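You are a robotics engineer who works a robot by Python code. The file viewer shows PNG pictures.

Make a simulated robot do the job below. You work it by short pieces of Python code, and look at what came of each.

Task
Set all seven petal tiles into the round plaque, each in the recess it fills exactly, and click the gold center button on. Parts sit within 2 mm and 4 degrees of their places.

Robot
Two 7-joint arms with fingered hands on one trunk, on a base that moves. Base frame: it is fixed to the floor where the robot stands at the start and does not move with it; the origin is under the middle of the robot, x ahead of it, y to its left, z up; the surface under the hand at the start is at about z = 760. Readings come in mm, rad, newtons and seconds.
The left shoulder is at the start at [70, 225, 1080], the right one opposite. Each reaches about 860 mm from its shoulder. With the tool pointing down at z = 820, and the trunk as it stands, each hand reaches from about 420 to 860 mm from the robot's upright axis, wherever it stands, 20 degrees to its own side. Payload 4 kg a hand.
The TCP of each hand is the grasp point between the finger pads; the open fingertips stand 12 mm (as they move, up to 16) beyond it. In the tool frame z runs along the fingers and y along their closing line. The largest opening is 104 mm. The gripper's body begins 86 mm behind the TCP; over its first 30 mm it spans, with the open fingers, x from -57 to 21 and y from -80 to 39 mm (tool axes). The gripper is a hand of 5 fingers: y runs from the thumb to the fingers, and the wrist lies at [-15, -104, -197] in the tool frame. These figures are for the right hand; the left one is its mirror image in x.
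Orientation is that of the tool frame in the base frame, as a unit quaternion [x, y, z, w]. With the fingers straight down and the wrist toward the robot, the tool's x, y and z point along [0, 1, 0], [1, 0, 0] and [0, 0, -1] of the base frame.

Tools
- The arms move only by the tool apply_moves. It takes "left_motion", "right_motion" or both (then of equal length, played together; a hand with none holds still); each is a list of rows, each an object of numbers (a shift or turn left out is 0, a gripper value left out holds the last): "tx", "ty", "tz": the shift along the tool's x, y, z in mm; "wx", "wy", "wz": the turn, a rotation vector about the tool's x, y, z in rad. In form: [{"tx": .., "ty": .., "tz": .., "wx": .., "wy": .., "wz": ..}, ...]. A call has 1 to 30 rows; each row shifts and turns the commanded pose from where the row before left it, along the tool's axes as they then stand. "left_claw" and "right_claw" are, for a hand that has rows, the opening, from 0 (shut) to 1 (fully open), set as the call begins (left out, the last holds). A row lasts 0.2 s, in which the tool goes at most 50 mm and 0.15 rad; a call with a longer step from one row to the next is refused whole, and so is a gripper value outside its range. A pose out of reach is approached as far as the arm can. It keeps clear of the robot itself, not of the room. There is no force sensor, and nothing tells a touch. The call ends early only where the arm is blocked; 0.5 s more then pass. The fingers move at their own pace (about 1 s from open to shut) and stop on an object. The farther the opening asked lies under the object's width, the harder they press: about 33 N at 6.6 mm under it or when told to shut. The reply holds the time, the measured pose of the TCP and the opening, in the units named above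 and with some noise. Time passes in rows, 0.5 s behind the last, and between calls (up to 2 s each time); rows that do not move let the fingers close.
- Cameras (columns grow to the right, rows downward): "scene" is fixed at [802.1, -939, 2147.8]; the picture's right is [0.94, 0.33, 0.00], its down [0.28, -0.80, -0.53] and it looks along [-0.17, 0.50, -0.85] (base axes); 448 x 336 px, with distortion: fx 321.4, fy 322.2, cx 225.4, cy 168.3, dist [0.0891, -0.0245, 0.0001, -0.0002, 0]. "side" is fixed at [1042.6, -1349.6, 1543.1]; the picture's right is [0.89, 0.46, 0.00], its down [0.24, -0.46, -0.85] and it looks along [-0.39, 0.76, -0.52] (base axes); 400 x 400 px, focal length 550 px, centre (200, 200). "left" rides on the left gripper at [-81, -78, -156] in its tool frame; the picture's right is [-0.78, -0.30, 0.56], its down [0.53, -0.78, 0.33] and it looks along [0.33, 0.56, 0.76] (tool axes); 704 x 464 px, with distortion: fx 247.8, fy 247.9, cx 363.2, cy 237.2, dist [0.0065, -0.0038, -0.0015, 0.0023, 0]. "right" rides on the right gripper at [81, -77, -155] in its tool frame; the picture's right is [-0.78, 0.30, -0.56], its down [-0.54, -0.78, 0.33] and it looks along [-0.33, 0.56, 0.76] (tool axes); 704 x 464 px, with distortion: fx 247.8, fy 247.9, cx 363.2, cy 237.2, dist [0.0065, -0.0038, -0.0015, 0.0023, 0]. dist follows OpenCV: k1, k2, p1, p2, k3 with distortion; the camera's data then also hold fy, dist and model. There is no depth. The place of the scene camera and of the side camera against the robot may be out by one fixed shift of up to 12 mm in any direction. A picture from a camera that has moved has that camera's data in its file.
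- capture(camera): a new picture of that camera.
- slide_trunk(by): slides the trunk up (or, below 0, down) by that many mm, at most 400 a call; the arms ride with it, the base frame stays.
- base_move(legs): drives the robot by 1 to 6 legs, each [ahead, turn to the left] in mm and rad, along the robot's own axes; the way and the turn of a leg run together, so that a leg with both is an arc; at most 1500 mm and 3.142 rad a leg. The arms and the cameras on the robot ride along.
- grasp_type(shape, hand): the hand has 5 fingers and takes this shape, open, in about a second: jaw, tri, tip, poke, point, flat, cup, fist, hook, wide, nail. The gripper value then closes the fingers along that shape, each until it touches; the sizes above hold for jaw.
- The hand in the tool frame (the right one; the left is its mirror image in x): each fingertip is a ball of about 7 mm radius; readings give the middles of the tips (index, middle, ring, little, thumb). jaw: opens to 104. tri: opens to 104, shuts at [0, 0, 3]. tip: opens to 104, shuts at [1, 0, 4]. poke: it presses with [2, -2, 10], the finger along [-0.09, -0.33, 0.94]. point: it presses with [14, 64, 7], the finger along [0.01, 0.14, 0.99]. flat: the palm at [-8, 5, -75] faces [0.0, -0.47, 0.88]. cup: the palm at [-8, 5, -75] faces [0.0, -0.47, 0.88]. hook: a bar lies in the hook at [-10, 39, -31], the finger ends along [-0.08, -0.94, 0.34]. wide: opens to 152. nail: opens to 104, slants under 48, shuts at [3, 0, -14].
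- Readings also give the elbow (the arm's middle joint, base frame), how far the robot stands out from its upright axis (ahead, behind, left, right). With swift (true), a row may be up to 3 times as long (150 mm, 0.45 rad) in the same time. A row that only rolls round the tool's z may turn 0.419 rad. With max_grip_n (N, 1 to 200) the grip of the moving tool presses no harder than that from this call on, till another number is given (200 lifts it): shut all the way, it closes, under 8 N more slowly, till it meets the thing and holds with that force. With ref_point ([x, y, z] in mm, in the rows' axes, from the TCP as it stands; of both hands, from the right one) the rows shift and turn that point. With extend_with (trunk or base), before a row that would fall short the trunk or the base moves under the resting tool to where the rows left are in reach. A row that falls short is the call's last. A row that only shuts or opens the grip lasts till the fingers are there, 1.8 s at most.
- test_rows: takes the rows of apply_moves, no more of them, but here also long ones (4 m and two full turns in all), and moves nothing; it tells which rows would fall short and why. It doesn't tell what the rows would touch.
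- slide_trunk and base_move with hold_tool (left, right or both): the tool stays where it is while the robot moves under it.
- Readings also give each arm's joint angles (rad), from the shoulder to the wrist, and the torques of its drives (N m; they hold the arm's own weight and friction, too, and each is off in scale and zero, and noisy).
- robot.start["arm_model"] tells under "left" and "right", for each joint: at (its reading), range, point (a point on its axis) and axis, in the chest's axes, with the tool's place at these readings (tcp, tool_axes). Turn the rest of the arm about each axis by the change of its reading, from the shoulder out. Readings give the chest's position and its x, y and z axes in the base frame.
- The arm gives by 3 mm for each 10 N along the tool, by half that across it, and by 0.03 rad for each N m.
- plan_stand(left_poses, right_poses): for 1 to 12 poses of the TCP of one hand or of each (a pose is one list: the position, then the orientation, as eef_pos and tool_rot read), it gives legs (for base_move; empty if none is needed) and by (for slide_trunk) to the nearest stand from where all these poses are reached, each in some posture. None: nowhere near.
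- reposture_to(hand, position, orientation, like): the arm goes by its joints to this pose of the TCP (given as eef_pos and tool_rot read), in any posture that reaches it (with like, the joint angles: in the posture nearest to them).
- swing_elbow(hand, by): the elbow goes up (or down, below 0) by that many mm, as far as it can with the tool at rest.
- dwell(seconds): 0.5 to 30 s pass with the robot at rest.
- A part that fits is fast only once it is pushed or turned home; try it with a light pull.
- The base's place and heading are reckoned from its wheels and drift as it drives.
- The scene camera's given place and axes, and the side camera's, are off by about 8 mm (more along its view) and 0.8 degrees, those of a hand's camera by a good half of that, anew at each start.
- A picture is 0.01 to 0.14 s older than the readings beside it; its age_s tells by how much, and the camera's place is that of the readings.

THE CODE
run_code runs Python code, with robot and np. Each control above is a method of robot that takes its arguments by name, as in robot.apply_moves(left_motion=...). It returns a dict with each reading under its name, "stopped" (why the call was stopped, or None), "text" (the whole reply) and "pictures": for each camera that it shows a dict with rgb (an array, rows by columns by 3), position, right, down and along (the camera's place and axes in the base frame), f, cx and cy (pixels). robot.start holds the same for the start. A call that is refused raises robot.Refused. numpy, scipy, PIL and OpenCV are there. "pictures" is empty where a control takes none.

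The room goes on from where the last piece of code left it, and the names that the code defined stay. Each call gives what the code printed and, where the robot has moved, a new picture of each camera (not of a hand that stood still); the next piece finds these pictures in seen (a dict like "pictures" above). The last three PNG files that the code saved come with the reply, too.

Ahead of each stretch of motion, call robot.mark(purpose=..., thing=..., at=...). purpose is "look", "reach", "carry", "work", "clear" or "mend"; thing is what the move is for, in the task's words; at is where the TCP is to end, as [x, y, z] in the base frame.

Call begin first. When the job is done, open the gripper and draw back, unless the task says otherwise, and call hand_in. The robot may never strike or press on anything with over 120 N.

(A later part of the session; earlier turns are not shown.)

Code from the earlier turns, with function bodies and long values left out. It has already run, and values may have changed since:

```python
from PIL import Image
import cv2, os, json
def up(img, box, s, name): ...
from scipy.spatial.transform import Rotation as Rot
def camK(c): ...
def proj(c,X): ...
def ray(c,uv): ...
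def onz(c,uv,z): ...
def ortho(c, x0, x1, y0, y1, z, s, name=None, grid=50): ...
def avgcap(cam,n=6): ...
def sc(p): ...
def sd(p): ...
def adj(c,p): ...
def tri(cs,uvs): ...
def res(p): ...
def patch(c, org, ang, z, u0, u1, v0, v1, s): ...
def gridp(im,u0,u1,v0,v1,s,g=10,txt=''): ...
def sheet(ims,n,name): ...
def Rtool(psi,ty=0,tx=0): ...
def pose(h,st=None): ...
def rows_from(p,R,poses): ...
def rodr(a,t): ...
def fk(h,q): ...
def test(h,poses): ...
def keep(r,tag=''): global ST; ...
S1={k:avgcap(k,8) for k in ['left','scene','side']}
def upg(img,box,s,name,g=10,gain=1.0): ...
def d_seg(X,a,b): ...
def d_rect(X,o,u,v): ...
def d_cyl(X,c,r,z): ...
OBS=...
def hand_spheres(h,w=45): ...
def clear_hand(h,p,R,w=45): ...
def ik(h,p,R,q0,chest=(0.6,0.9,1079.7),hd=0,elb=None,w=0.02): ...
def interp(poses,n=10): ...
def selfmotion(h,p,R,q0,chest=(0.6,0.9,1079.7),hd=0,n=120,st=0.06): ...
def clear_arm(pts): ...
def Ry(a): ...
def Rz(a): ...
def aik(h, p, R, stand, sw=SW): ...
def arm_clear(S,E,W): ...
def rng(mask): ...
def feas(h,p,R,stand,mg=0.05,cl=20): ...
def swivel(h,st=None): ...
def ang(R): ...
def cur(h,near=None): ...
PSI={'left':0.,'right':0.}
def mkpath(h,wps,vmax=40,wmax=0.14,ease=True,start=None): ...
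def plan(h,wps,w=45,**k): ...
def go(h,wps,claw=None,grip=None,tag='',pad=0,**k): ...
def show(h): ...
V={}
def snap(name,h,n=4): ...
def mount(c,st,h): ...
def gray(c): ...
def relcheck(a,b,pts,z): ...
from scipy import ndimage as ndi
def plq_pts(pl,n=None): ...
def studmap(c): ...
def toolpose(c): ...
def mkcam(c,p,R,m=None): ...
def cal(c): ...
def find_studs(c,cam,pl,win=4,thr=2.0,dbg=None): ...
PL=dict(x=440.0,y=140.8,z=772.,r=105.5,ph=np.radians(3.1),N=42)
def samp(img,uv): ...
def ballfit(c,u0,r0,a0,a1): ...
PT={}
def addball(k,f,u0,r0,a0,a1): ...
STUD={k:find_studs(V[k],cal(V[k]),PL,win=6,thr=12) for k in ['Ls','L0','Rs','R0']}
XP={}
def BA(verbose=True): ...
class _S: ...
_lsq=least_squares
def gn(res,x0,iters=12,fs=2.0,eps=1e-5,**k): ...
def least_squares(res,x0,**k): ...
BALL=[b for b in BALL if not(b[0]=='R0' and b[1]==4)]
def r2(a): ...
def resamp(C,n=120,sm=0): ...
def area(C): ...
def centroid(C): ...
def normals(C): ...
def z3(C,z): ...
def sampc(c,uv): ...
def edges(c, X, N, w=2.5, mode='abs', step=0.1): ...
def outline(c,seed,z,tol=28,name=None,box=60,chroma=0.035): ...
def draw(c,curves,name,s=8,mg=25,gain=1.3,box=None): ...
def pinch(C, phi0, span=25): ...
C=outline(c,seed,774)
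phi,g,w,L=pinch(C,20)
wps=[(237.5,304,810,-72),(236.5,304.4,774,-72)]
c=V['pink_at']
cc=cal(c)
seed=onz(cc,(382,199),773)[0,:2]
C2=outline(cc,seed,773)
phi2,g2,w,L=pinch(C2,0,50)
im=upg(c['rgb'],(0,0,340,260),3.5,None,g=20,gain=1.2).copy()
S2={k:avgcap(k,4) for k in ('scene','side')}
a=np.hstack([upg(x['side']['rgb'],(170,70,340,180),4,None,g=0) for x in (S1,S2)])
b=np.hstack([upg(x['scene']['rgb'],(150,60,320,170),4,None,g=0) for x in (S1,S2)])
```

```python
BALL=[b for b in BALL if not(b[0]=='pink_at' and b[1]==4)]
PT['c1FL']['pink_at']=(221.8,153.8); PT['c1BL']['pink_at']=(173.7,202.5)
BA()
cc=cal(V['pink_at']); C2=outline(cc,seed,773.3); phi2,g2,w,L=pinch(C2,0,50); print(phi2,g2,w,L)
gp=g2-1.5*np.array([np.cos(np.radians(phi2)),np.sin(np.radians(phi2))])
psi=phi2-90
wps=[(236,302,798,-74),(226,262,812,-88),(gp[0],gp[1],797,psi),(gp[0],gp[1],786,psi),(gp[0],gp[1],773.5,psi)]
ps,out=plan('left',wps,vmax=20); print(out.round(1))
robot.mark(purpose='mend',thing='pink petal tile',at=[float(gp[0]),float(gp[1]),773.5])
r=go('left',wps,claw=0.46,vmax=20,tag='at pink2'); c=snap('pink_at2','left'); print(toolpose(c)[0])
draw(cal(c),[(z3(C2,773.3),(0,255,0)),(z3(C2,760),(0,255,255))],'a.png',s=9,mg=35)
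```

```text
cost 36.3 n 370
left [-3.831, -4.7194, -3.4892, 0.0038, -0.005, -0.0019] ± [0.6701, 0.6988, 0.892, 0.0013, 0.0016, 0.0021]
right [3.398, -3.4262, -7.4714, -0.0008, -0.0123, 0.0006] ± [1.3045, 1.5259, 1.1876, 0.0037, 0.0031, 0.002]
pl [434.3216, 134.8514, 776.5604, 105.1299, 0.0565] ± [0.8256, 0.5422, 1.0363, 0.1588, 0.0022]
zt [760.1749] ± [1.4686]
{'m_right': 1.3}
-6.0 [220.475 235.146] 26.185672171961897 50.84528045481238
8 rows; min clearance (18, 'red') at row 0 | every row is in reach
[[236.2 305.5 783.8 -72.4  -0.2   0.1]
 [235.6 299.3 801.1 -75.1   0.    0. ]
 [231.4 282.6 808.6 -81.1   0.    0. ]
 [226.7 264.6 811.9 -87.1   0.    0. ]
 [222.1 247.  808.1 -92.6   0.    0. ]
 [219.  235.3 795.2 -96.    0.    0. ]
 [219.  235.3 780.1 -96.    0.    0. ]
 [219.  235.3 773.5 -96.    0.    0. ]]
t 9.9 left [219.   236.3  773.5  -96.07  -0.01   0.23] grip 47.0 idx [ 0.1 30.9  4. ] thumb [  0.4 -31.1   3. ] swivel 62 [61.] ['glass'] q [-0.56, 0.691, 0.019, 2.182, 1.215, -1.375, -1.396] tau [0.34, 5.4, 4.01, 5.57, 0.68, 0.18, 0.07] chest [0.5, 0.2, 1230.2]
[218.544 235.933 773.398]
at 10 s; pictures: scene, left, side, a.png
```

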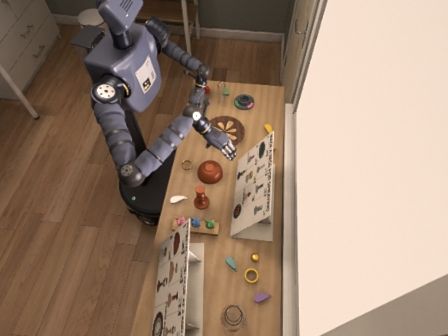

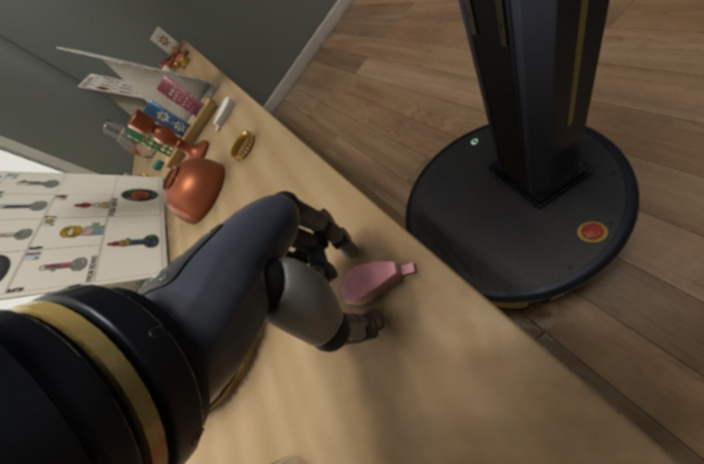

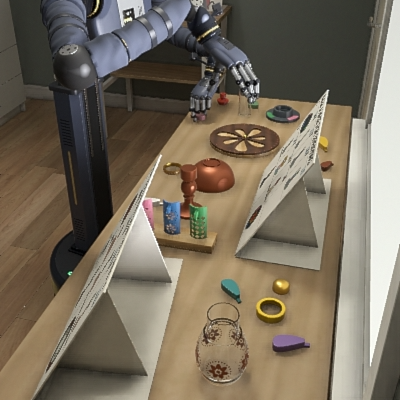

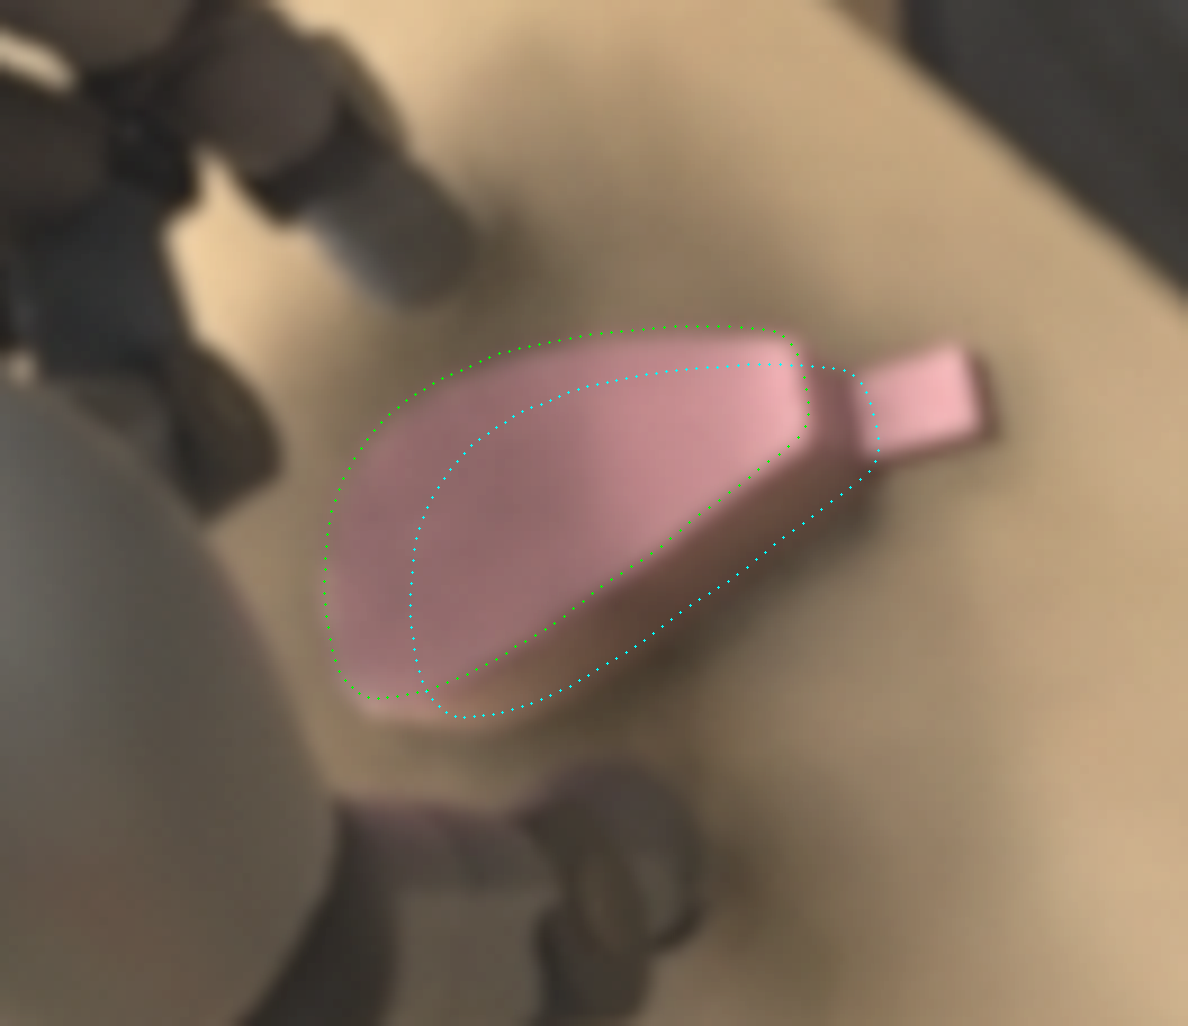

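```python
def grip(h,claw,n=None,tag=''):
    a={h+'_motion':[dict(tx=0.)],h+'_claw':float(claw)}
    if n is not None: a['max_grip_n']=n
    r=keep(robot.apply_moves(**a),tag)
    if r['stopped']: print('STOPPED',r['stopped'])
    show(h); return r
upg(V['pink_at2']['rgb'],(50,10,260,180),6,'b.png',g=0)
robot.mark(purpose='reach',thing='pink petal tile',at=[219,235.3,773.5])
r=grip('left',0,10,'close pink'); c=snap('pink_closed','left'); print(toolpose(c)[0])
draw(cal(c),[(z3(C2,773.3),(0,255,0)),(z3(C2,760),(0,255,255))],'a.png',s=9,mg=35)
```

```text
t 11.8 left [219.5  236.5  773.5  -96.07  -0.01   0.23] grip 25.1 idx [ 0.5 16.9  3.5] thumb [  1.6 -19.8   2.3] swivel 62 [61.] ['glass'] q [-0.56, 0.691, 0.019, 2.18, 1.215, -1.375, -1.396] tau [0.19, 5.66, 4.31, 5.55, 0.72, 0.13, 0.03] chest [0.6, 0.3, 1230.1]
[219.09  236.105 773.41 ]
at 12 s; pictures: scene, left, side, b.png, a.png
```

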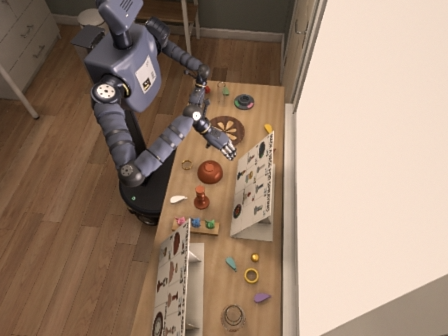

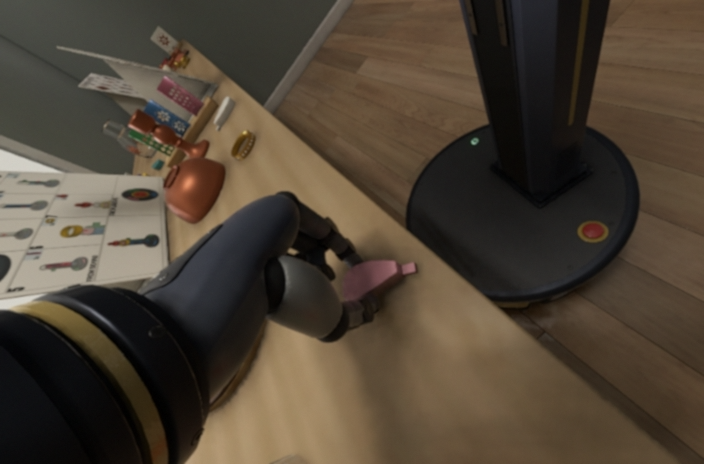

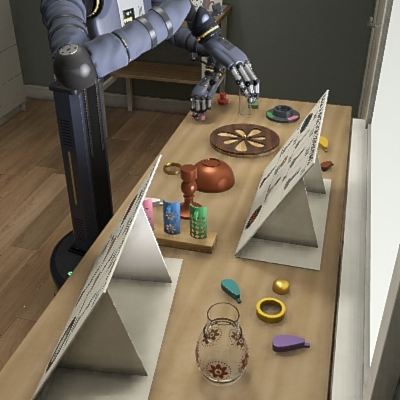

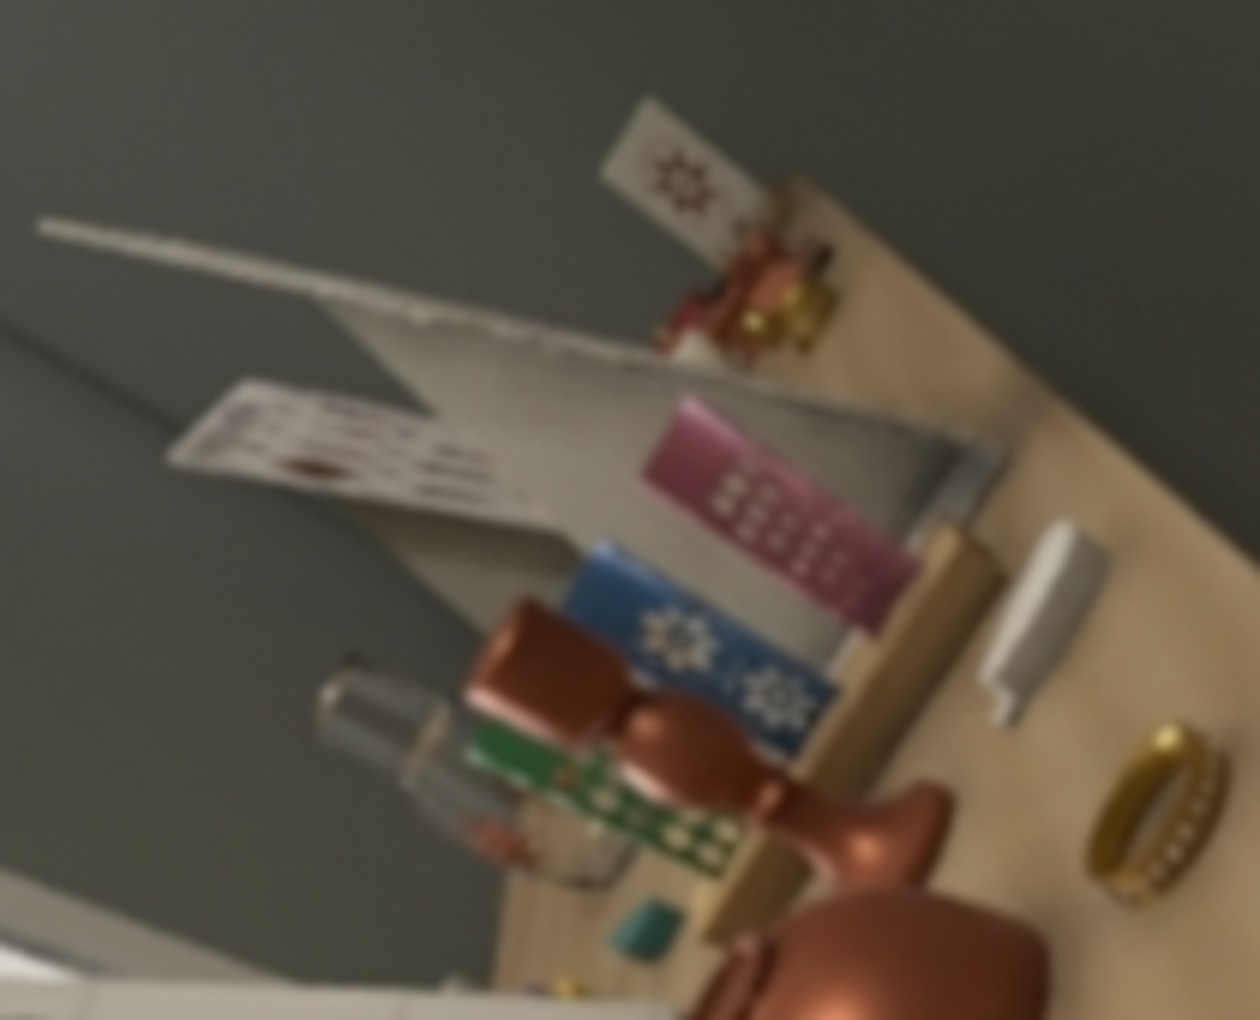

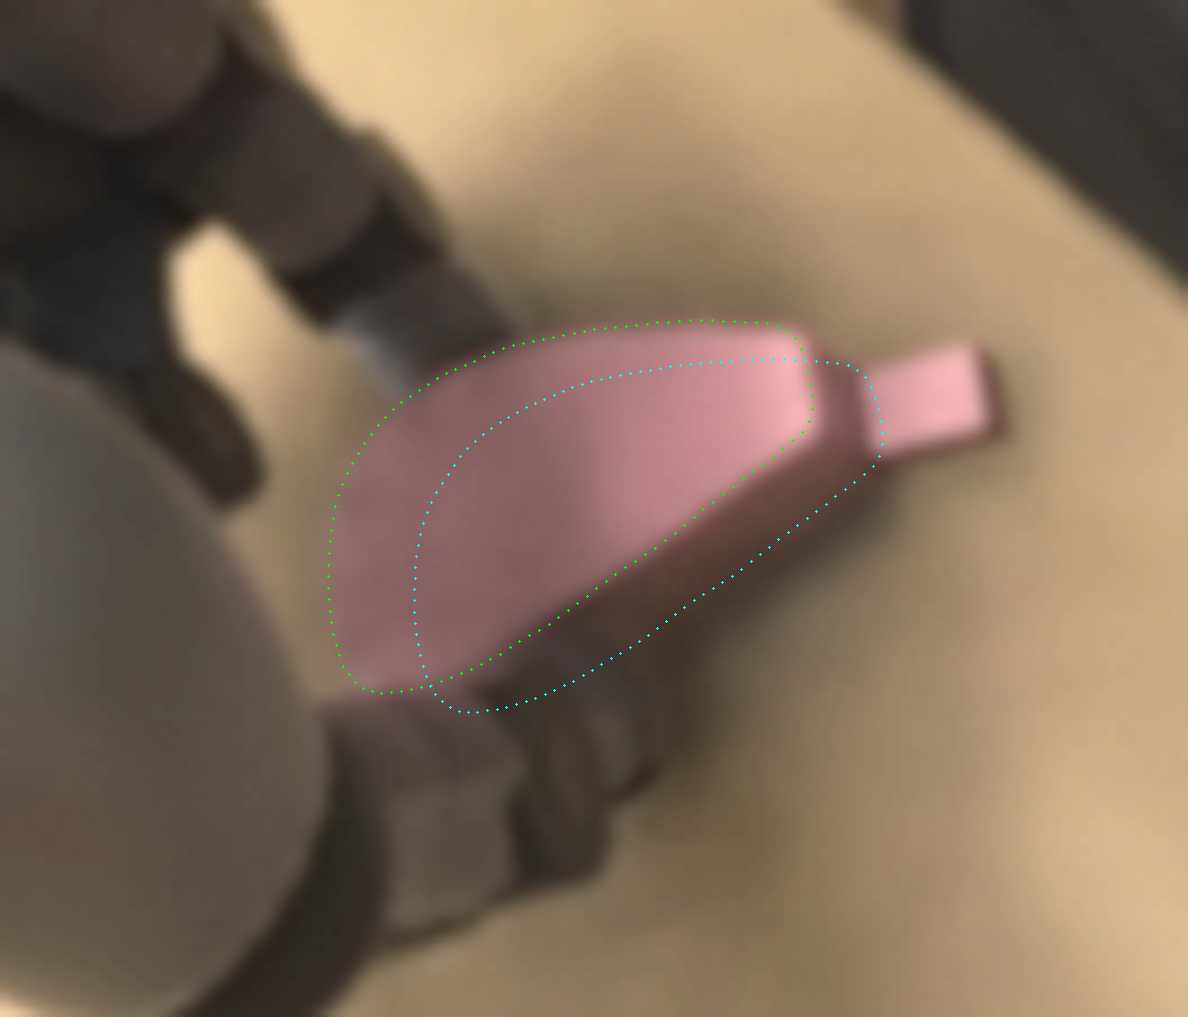

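```python
cc=cal(V['pink_at']); cp=cal(V['pink_pre'])
C1=outline(cp,onz(cp,(413,300),773)[0,:2],773); C2=outline(cc,seed,773); phi1,g1,w1,L1=pinch(C1,20); phi2,g2,w2,L2=pinch(C2,0,40); print(w1,L1,w2,L2)
ims=[]
for c_,g_,ph_ in ((cp,g1,phi1),(cc,g2,phi2)):
    for z in (773,765):
        ims.append(gridp(patch(c_,g_,ph_,z,-55,20,-20,20,8),-55,20,-20,20,8,g=5,txt=str(z)))
c_=cal(V['L0']); ctr=np.array([PL['x'],PL['y']])
for z in (775.5,770):
    o=ctr+55*np.array([np.cos(np.radians(134)),np.sin(np.radians(134))])
    ims.append(gridp(patch(c_,o,134,z,-55,20,-20,20,8),-55,20,-20,20,8,g=5,txt=str(z)))
sheet(ims,2,'a.png')
```

```text
26.190294290913073 50.91781114213285 26.229411977534454 50.90439374818877
at 12 s; pictures: a.png
```

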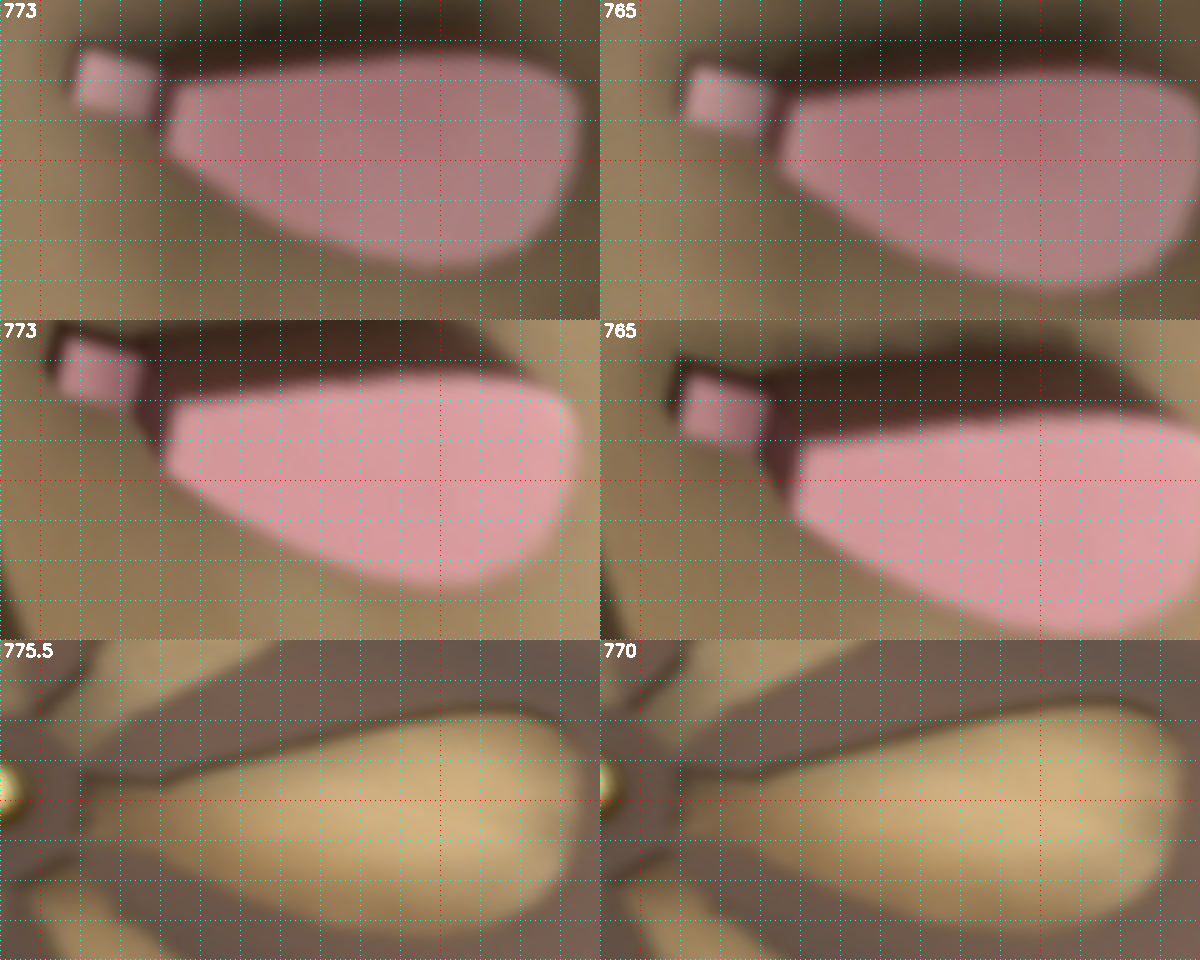

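```python
TH=13.0; TABH=4.0
def icp(A,B,x0,scale=False):
    # pose (x,y,theta[,s]) that brings A onto closed curve B
    from scipy.spatial import cKDTree
    Bd=resamp(B,1500); Nb=normals(Bd); T=cKDTree(Bd)
    def f(p):
        Q=(A*(p[3] if scale else 1))@r2(p[2]).T+p[:2]; j=T.query(Q)[1]; return ((Q-Bd[j])*Nb[j]).sum(1)
    s=_lsq(f,list(x0)+([1.] if scale else []),loss='soft_l1',f_scale=.2,diff_step=None,x_scale=[1,1,.03]+([.03] if scale else [])); return s.x,s.fun.std()
U2=(C2-g2)@r2(np.radians(phi2)); x,e=icp(C1-g1,U2,[0,0,-np.radians(phi1)]); print(x,e); U1=(C1-g1)@r2(x[2]).T+x[:2]
from scipy.spatial import cKDTree
D=resamp(U1,1500); U=0.5*(U2+D[cKDTree(D).query(U2)[1]])
ta=np.radians(-13.5); o=np.array([-44.05,8.5])-11*np.array([np.cos(ta),np.sin(ta)])
BODY={'pink':(U-o)@r2(ta)}
print(BODY['pink'].min(0),BODY['pink'].max(0),'pinch',(-o)@r2(ta))
def tabpts(n=6):
    a=np.linspace(12,19.5,n); b=np.linspace(-2.5,2.5,n)
    return np.r_[np.c_[a,a*0+3.5],np.c_[a,a*0-3.5],np.c_[b*0+11,b]],np.r_[[(0,1.)]*n,[(0,-1.)]*n,[(-1.,0)]*n]
def foot(B):
    N=normals(B); k=B[:,0]>23; t,tn=tabpts(); return np.r_[B[k],t],np.r_[N[k],tn]
def top3(B):
    t,tn=tabpts(); return np.r_[z3(B,TH),z3(t,TABH)],z3(np.r_[normals(B),tn],0)
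def fit_part(c,X,N,p,R,sp=(5,5,.5),sr=(.005,.005,.1),ws=(2.,1.2,.8),mask=None,name=None,ret=False):
    # X,N in the part frame; prior pose p,R; rotation about the centre of the points
    x=np.zeros(6); ctr=X.mean(0); sg=np.r_[sp,sr]; pc=p+R@ctr
    def P(x): Q=Rot.from_rotvec(x[3:]).as_matrix()@R; return pc+x[:3]-Q@ctr,Q
    for w in ws:
        q,Q=P(x); Xw=q+X@Q.T; Nw=N@Q.T; off,g,ci,co=edges(c,Xw,Nw,w=w)
        E=proj(c,Xw+Nw*off[:,None]); tg=proj(c,Xw+np.cross(Q[:,2],Nw)*.5)-proj(c,Xw); n=np.c_[tg[:,1],-tg[:,0]]/np.linalg.norm(tg,axis=1,keepdims=True)
        wt=np.clip(g/15,0.0,1)*(np.abs(off)<w+.3)*np.isfinite(E).all(1)
        if mask is not None: wt=wt*mask
        def f(x): q,Q=P(x); return np.r_[((proj(c,q+X@Q.T)-E)*n).sum(1)*wt/0.4,x/sg]
        s=_lsq(f,x,loss='cauchy',x_scale=sg); x=s.x
    q,Q=P(x); e=s.fun[:-6]*.4/np.maximum(wt,1e-6); ok=wt>.3
    print('  fit d',x[:3].round(2),np.degrees(x[3:]).round(2),'mad %.2f'%np.median(np.abs(e[ok])),'n',ok.sum(),'out',(np.abs(e[ok])>.6).sum())
    return q,Q
ZTOP=775.8; DEP=6.0
def recess_meas(c,F,Nf,pose2,clr,w,ztop,dep):
    Xw=F@r2(pose2[2]).T+pose2[:2]; Nw=Nf@r2(pose2[2]).T; Xw=Xw+Nw*clr
    vis=((Xw-c['position'][:2])*Nw).sum(1)>0
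    X3=np.c_[Xw,np.where(vis,ztop-dep,ztop)]; off,g,ci,co=edges(c,X3,z3(Nw,0),w=w,mode=np.array([.6,.65,.45]))
    E=proj(c,X3+z3(Nw,0)*off[:,None]); ok=np.isfinite(E).all(1)&(E[:,0]>3)&(E[:,0]<700)&(E[:,1]>3)&(E[:,1]<460)&(g>4)&(ci[:,0]-ci[:,2]>25)
    tg=proj(c,X3+z3(np.c_[-Nw[:,1],Nw[:,0]],0)*.5)-proj(c,X3); n=np.c_[tg[:,1],-tg[:,0]]/np.linalg.norm(tg,axis=1,keepdims=True)
    return np.nan_to_num(E),np.nan_to_num(n),vis,ok
def fit_recess(cs,B,pose0,clr=0.5,ws=(2.5,1.5,1.),sclr=1.):
    F,Nf=foot(B); x=np.r_[pose0,clr]
    for w in ws:
        M=[recess_meas(c,F,Nf,x[:3],x[3],w,ZTOP,DEP) for c in cs]
        def f(x):
            Xw=(F+Nf*x[3])@r2(x[2]).T+x[:2]; r=[]
            for c,(E,n,vis,ok) in zip(cs,M): r.append(np.nan_to_num(((proj(c,np.c_[Xw,np.where(vis,ZTOP-DEP,ZTOP)])-E)*n).sum(1))*ok/.3)
            return np.r_[np.concatenate(r),(x[3]-clr)/sclr]
        s=_lsq(f,x,loss='cauchy',x_scale=[1,1,.02,1]); x=s.x
    print('  recess org',(x[:2]-(PL['x'],PL['y'])).round(2),'ang %.2f clr %.2f'%(np.degrees(x[2]),x[3]),'rms %.2f'%(s.fun.std()*.3),[int(m[3].sum()) for m in M]); return x
REC={}
REC['pink']=fit_recess([cal(V['L0']),cal(V['Ls'])],BODY['pink'],[PL['x'],PL['y'],np.radians(127)])
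def recpts(n,z=None,clr=None):
    x=REC[n]; F,Nf=foot(BODY[n]); return z3((F+Nf*(x[3] if clr is None else clr))@r2(x[2]).T+x[:2],ZTOP if z is None else z)
a=draw(cal(V['L0']),[(recpts('pink'),(0,255,0))],'a.png',s=10,mg=12)
c=cal(V['pink_closed']); R0=Rz(np.radians(phi2)+ta); p0=np.r_[g2+r2(np.radians(phi2))@o,760.]
q,Q=fit_part(c,*top3(BODY['pink']),p0,R0,sp=(5,5,.3))
tp,tR=toolpose(V['pink_closed']); HOLD={'left':(tR.T@(q-tp),tR.T@Q)}; print(HOLD)
draw(c,[(q+top3(BODY['pink'])[0]@Q.T,(0,255,0))],'b.png',s=10,mg=15)
```

```text
[-0.23   0.09  -0.318] 0.16604174981650993
[ 21.646 -11.548] [71.913 16.155] pinch [55.817  2.018]
  recess org [0.61 0.04] ang 129.49 clr 0.61 rms 0.28 [129, 128]
  fit d [-0.07  0.3   0.09] [ 1.38 -1.42 -1.39] mad 0.17 n 127 out 20
{'left': (array([-52.696, -11.617,  14.018]), array([[ 0.966,  0.256, -0.022],
       [ 0.257, -0.966,  0.022],
       [-0.015, -0.027, -1.   ]]))}
at 12 s; pictures: a.png, b.png
```

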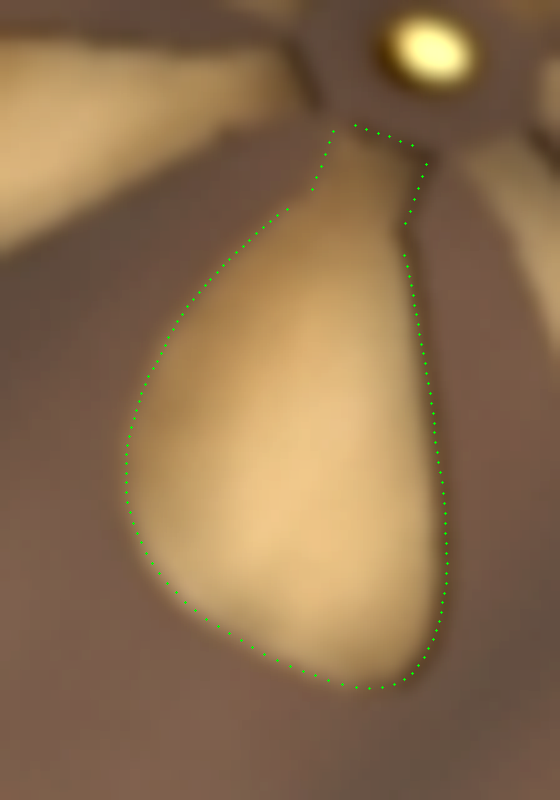

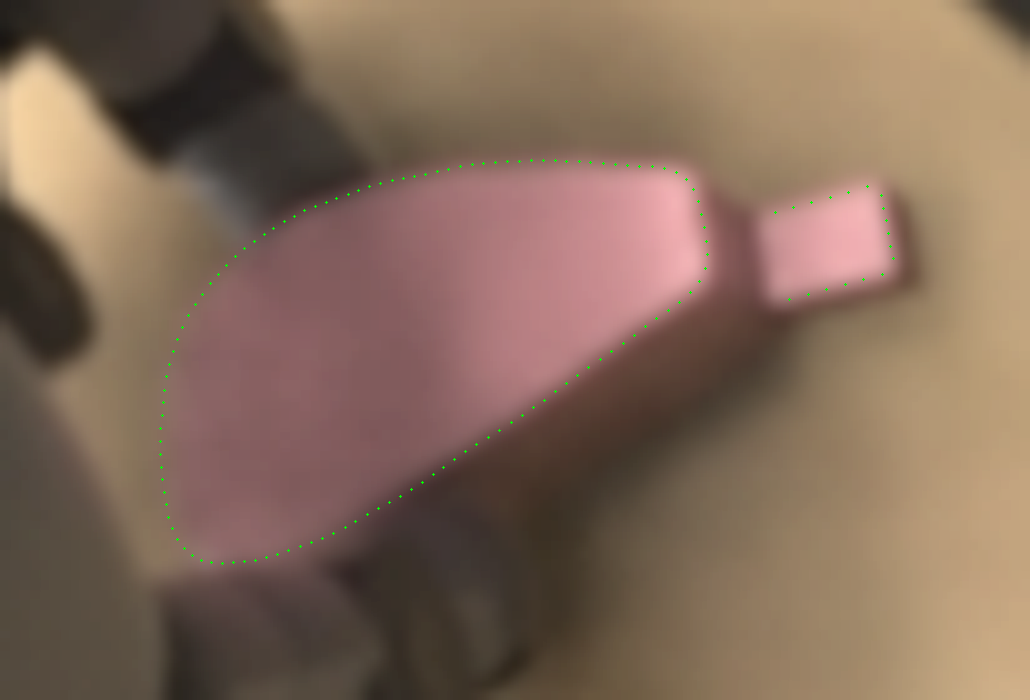

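```python
def irls(f,x,nprior,sg,it=6,fs=1.0):
    x=np.array(x,float); sg=np.asarray(sg,float)
    for i in range(it):
        r=f(x); J=np.array([(f(x+e*s*1e-3)-r)/(s*1e-3) for e,s in zip(np.eye(len(x)),sg)]).T
        w=1/np.sqrt(1+(r/(fs*(3 if i==0 else 1)))**2)
        if nprior: w[-nprior:]=1
        x=x-np.linalg.lstsq(J*w[:,None],r*w,rcond=None)[0]
    Jw=J*w[:,None]; return x,f(x),np.sqrt(np.diag(np.linalg.pinv(Jw.T@Jw)))
def edge_meas(c,Xw,Nw,up,w,mode='abs'):
    off,g,ci,co=edges(c,Xw,Nw,w=w,mode=mode)
    E=proj(c,Xw+Nw*off[:,None]); tg=proj(c,Xw+np.cross(up,Nw)*.5)-proj(c,Xw); n=np.c_[tg[:,1],-tg[:,0]]/np.linalg.norm(tg,axis=1,keepdims=True)
    wt=np.clip(g/15,0.0,1)*(np.abs(off)<w+.3)*np.isfinite(E).all(1)
    return np.nan_to_num(E),np.nan_to_num(n),wt
def fit_part(c,X,N,p,R,sp=(5,5,.3),sr=(.003,.003,.1),ws=(2.,1.2,.8),mask=None,quiet=False):
    x=np.zeros(6); ctr=X.mean(0); sg=np.r_[sp,sr]; pc=p+R@ctr
    def P(x): Q=Rot.from_rotvec(x[3:]).as_matrix()@R; return pc+x[:3]-Q@ctr,Q
    for w in ws:
        q,Q=P(x); E,n,wt=edge_meas(c,q+X@Q.T,N@Q.T,Q[:,2],w)
        if mask is not None: wt=wt*mask
        def f(x): q,Q=P(x); return np.r_[((proj(c,q+X@Q.T)-E)*n).sum(1)*wt/0.4,x/sg]
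        x,rr,sd_=irls(f,x,6,sg)
    q,Q=P(x); e=rr[:-6]*.4/np.maximum(wt,1e-6); ok=wt>.3
    if not quiet: print('  fit d',x[:3].round(2),np.degrees(x[3:]).round(2),'±',sd_[:3].round(2),np.degrees(sd_[3:]).round(2),'mad %.2f'%np.median(np.abs(e[ok])),'n',ok.sum(),'out',(np.abs(e[ok])>.6).sum())
    return q,Q
def body3(B): return z3(B,TH),z3(normals(B),0)
fits=[]
for k,(g_,ph_) in dict(pink_pre=(g1,phi1),pink_at=(g2,phi2),pink_at2=(g2,phi2),pink_closed=(g2,phi2)).items():
    c=cal(V[k]); q,Q=fit_part(c,*body3(BODY['pink']),np.r_[g_+r2(np.radians(ph_))@o,760.],Rz(np.radians(ph_)+ta),sp=(5,5,.1),sr=(.001,.001,.1)); fits.append((c,q,Q)); print(k,q,np.degrees(np.arctan2(Q[1,0],Q[0,0])))
t,tn=tabpts()
M=[edge_meas(c,q+z3(t,TABH)@Q.T,z3(tn,0)@Q.T,Q[:,2],1.5) for c,q,Q in fits]
def f(x):
    T=z3((t+tn*x[3]*np.abs(tn[:,1:])-(16,0))@r2(x[4]).T+(16+x[0],x[1]),TABH+x[2])
    return np.concatenate([((proj(c,q+T@Q.T)-E)*n).sum(1)*wt/.3 for (c,q,Q),(E,n,wt) in zip(fits,M)])
x,rr,s_=irls(f,np.zeros(5),0,[1,1,1,1,.05]); print(x,s_,rr.std()*.3)
```

```text
fit d [ 0.22 -0.04  0.02] [-0.   -0.01  0.2 ] ± [0.08 0.05 0.1 ] [0.06 0.06 0.22] mad 0.05 n 120 out 0
pink_pre [183.328 298.027 760.014] 4.702352739009096
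  fit d [0.01 0.02 0.01] [ 0.   -0.01 -0.02] ± [0.09 0.09 0.1 ] [0.06 0.06 0.22] mad 0.06 n 120 out 0
pink_at [167.368 251.68  760.   ] -19.515351536819743
  fit d [ 0.63  0.56 -0.01] [ 0.01 -0.01 -0.28] ± [0.1  0.08 0.1 ] [0.06 0.06 0.26] mad 0.20 n 108 out 18
pink_at2 [168.059 252.439 759.98 ] -19.777063947833486
  fit d [0.08 0.17 0.01] [ 0.   -0.01 -1.29] ± [0.11 0.08 0.1 ] [0.06 0.06 0.23] mad 0.28 n 109 out 20
pink_closed [167.773 252.849 760.002] -20.785804939173477
[ 0.21  -0.277 -1.135  0.082 -0.007] [0.151 0.143 0.373 0.044 0.015] 0.24122764609752917
at 12 s; pictures: none, as the robot has not moved
```

```python
TABH=3.0; BODY['pink']=BODY['pink']-(0.2,-0.28)
REC['pink']=fit_recess([cal(V['L0']),cal(V['Ls'])],BODY['pink'],REC['pink'][:3])
c,q,Q=fits[3]; q,Q=fit_part(c,*top3(BODY['pink']),q,Q,sp=(5,5,.2),sr=(.002,.002,.1))
tp,tR=toolpose(V['pink_closed']); HOLD={'left':(tR.T@(q-tp),tR.T@Q)}
def target(h,n,zb,near):
    # tool pose that puts the held petal over its recess with its underside at zb
    x=REC[n]; hq,hQ=HOLD[h]; R=Rz(x[2])@hQ.T; p=np.r_[x[:2],zb]-R@hq; a=list(ang(R)); a[0]=(a[0]-near+180)%360-180+near
    return np.r_[p,a]
T=target('left','pink',782,50); print(T)
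s0=cur('left',PSI['left'])
wps=[(s0[0],s0[1],795,s0[3]),(260,228,835,-70),(350,200,840,10),(T[0],T[1],812,T[3],T[4],T[5]),T]
ps,out=plan('left',wps,w=26)
robot.mark(purpose='carry',thing='pink petal tile',at=[float(T[0]),float(T[1]),784.])
r=go('left',wps,tag='hover pink'); c=snap('pink_hov','left',6); print(toolpose(c)[0])
tp,tR=toolpose(c); q=tp+tR@HOLD['left'][0]; Q=tR@HOLD['left'][1]
draw(cal(c),[(q+top3(BODY['pink'])[0]@Q.T,(0,255,0)),(recpts('pink'),(0,255,255))],'a.png',s=9,mg=30)
```

```text
recess org [0.53 0.17] ang 129.19 clr 0.63 rms 0.24 [129, 128]
  fit d [-0.01 -0.29  0.02] [ 0.04 -0.03 -0.47] ± [0.09 0.11 0.19] [0.11 0.11 0.17] mad 0.29 n 127 out 21
[398.585 174.893 795.374  54.403   0.01    0.18 ]
22 rows; min clearance (52, 'glass') at row 11 | every row is in reach
t 16.6 left [398.2  173.9  796.2   54.62  -0.36   0.37] grip 24.3 idx [ 0.5 16.9  3.5] thumb [  1.6 -19.8   2.3] swivel -4 [82.] ['table'] q [-0.105, -0.009, -0.421, 2.037, -0.686, -1.74, 1.178] tau [4.46, -2.95, 0.64, 6.62, -0.81, 0.38, 0.02] chest [0.3, 0.1, 1230.4]
[398.088 173.768 796.601]
at 17 s; pictures: scene, left, side, a.png
```

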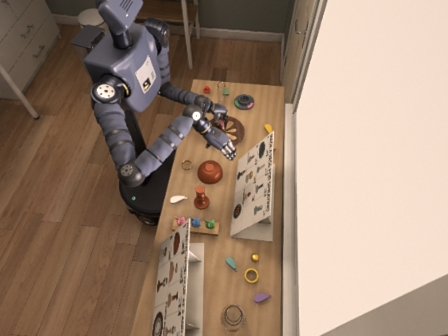

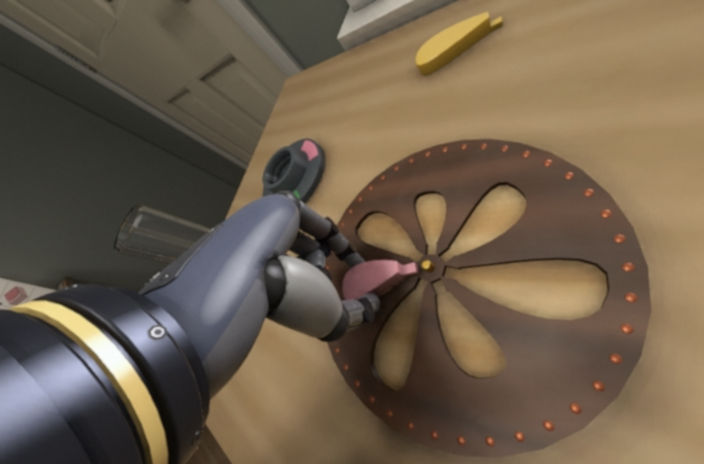

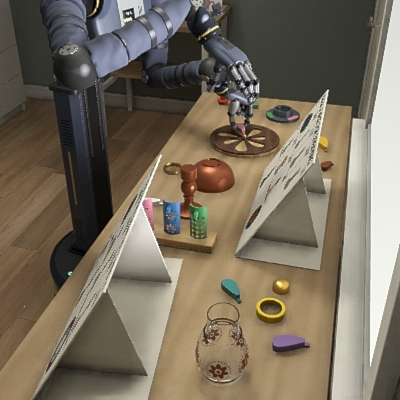

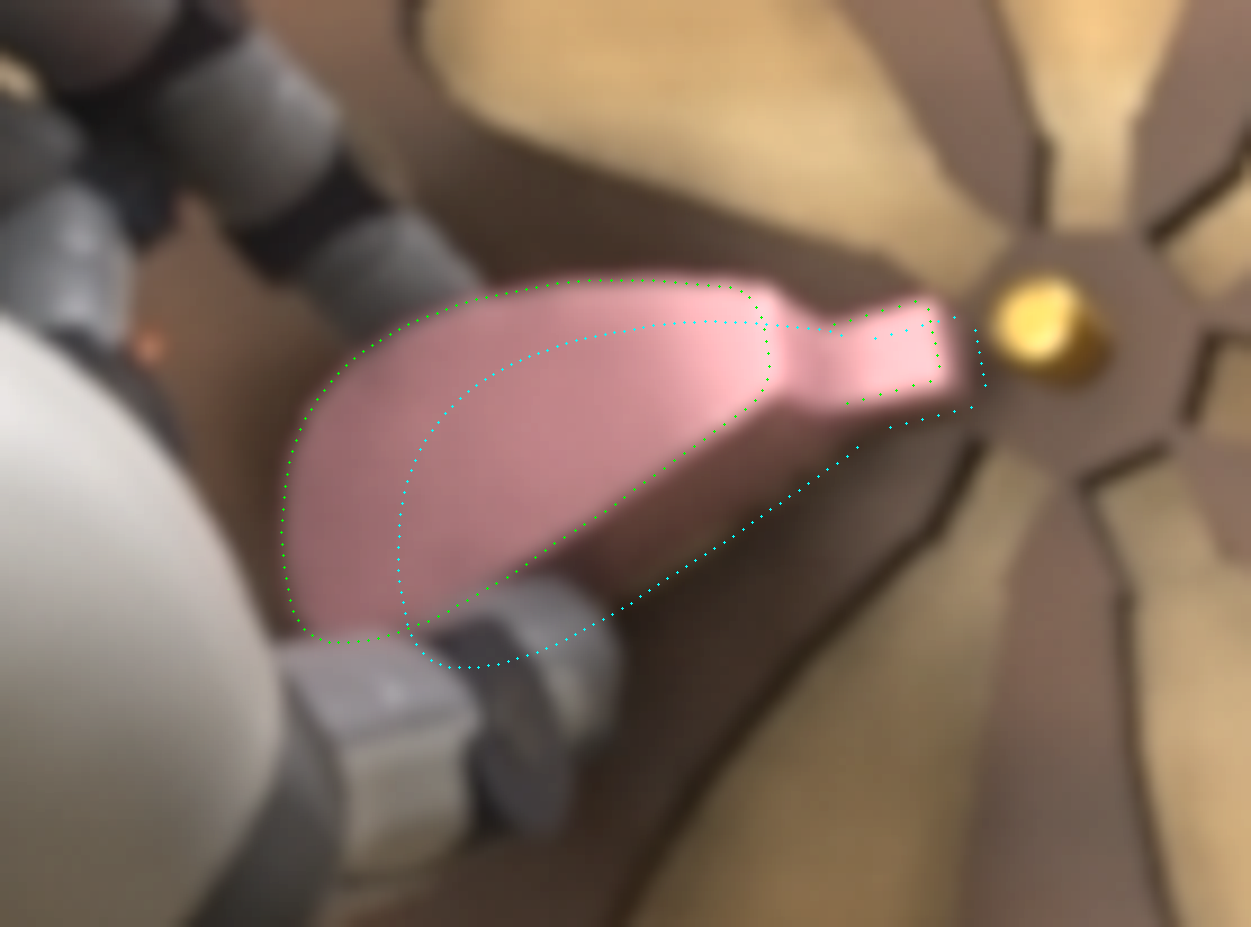

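```python
def add_studs(k,win=3.5,thr=12,tol=0.9):
    c=cal(V[k]); L=find_studs(V[k],c,PL,win=win,thr=thr); SP=plq_pts(PL)
    if len(L)<4: print('few studs',len(L)); return L
    for it in range(2):
        I=[l[0] for l in L]; U=np.array([l[1] for l in L]); sg=np.array([3,3,3,.01,.01,.01])
        f=lambda x:np.r_[((proj(adj(c,x),SP[I])-U)/.25).ravel(),x/sg]
        x,rr,_=irls(f,np.zeros(6),6,sg); e=np.linalg.norm(rr[:-6].reshape(-1,2),axis=1)*.25
        L=[l for l,ee in zip(L,e) if ee<tol]
    STUD[k]=L; print(k,len(L),'studs rms %.2f'%np.sqrt((e**2).mean()),x.round(4)); return L
add_studs('pink_hov'); BA()
c=cal(V['pink_hov']); ctr=(PL['x'],PL['y'])
Image.fromarray(patch(c,ctr,-90,ZTOP,-120,120,-120,120,5)).save('a.png')
upg(c['rgb'],(400,160,660,400),4.5,'b.png',g=0,gain=1.2)
```

```text
pink_hov 36 studs rms 0.19 [ 2.869 -1.328  0.592  0.001  0.005  0.002]
cost 50.2 n 448
left [-5.0349, -5.2208, -4.599, 0.005, -0.0024, -0.0013] ± [0.5127, 0.4952, 0.7158, 0.001, 0.0011, 0.0019]
right [4.0176, -4.2179, -8.5595, 0.0004, -0.0134, 0.0012] ± [1.2476, 1.4778, 1.0083, 0.0035, 0.003, 0.0019]
pl [433.1716, 134.9364, 777.5001, 105.072, 0.0555] ± [0.4908, 0.431, 0.785, 0.1424, 0.0019]
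zt [761.3434] ± [1.2612]
{'m_right': 1.5}
at 17 s; pictures: a.png, b.png
```

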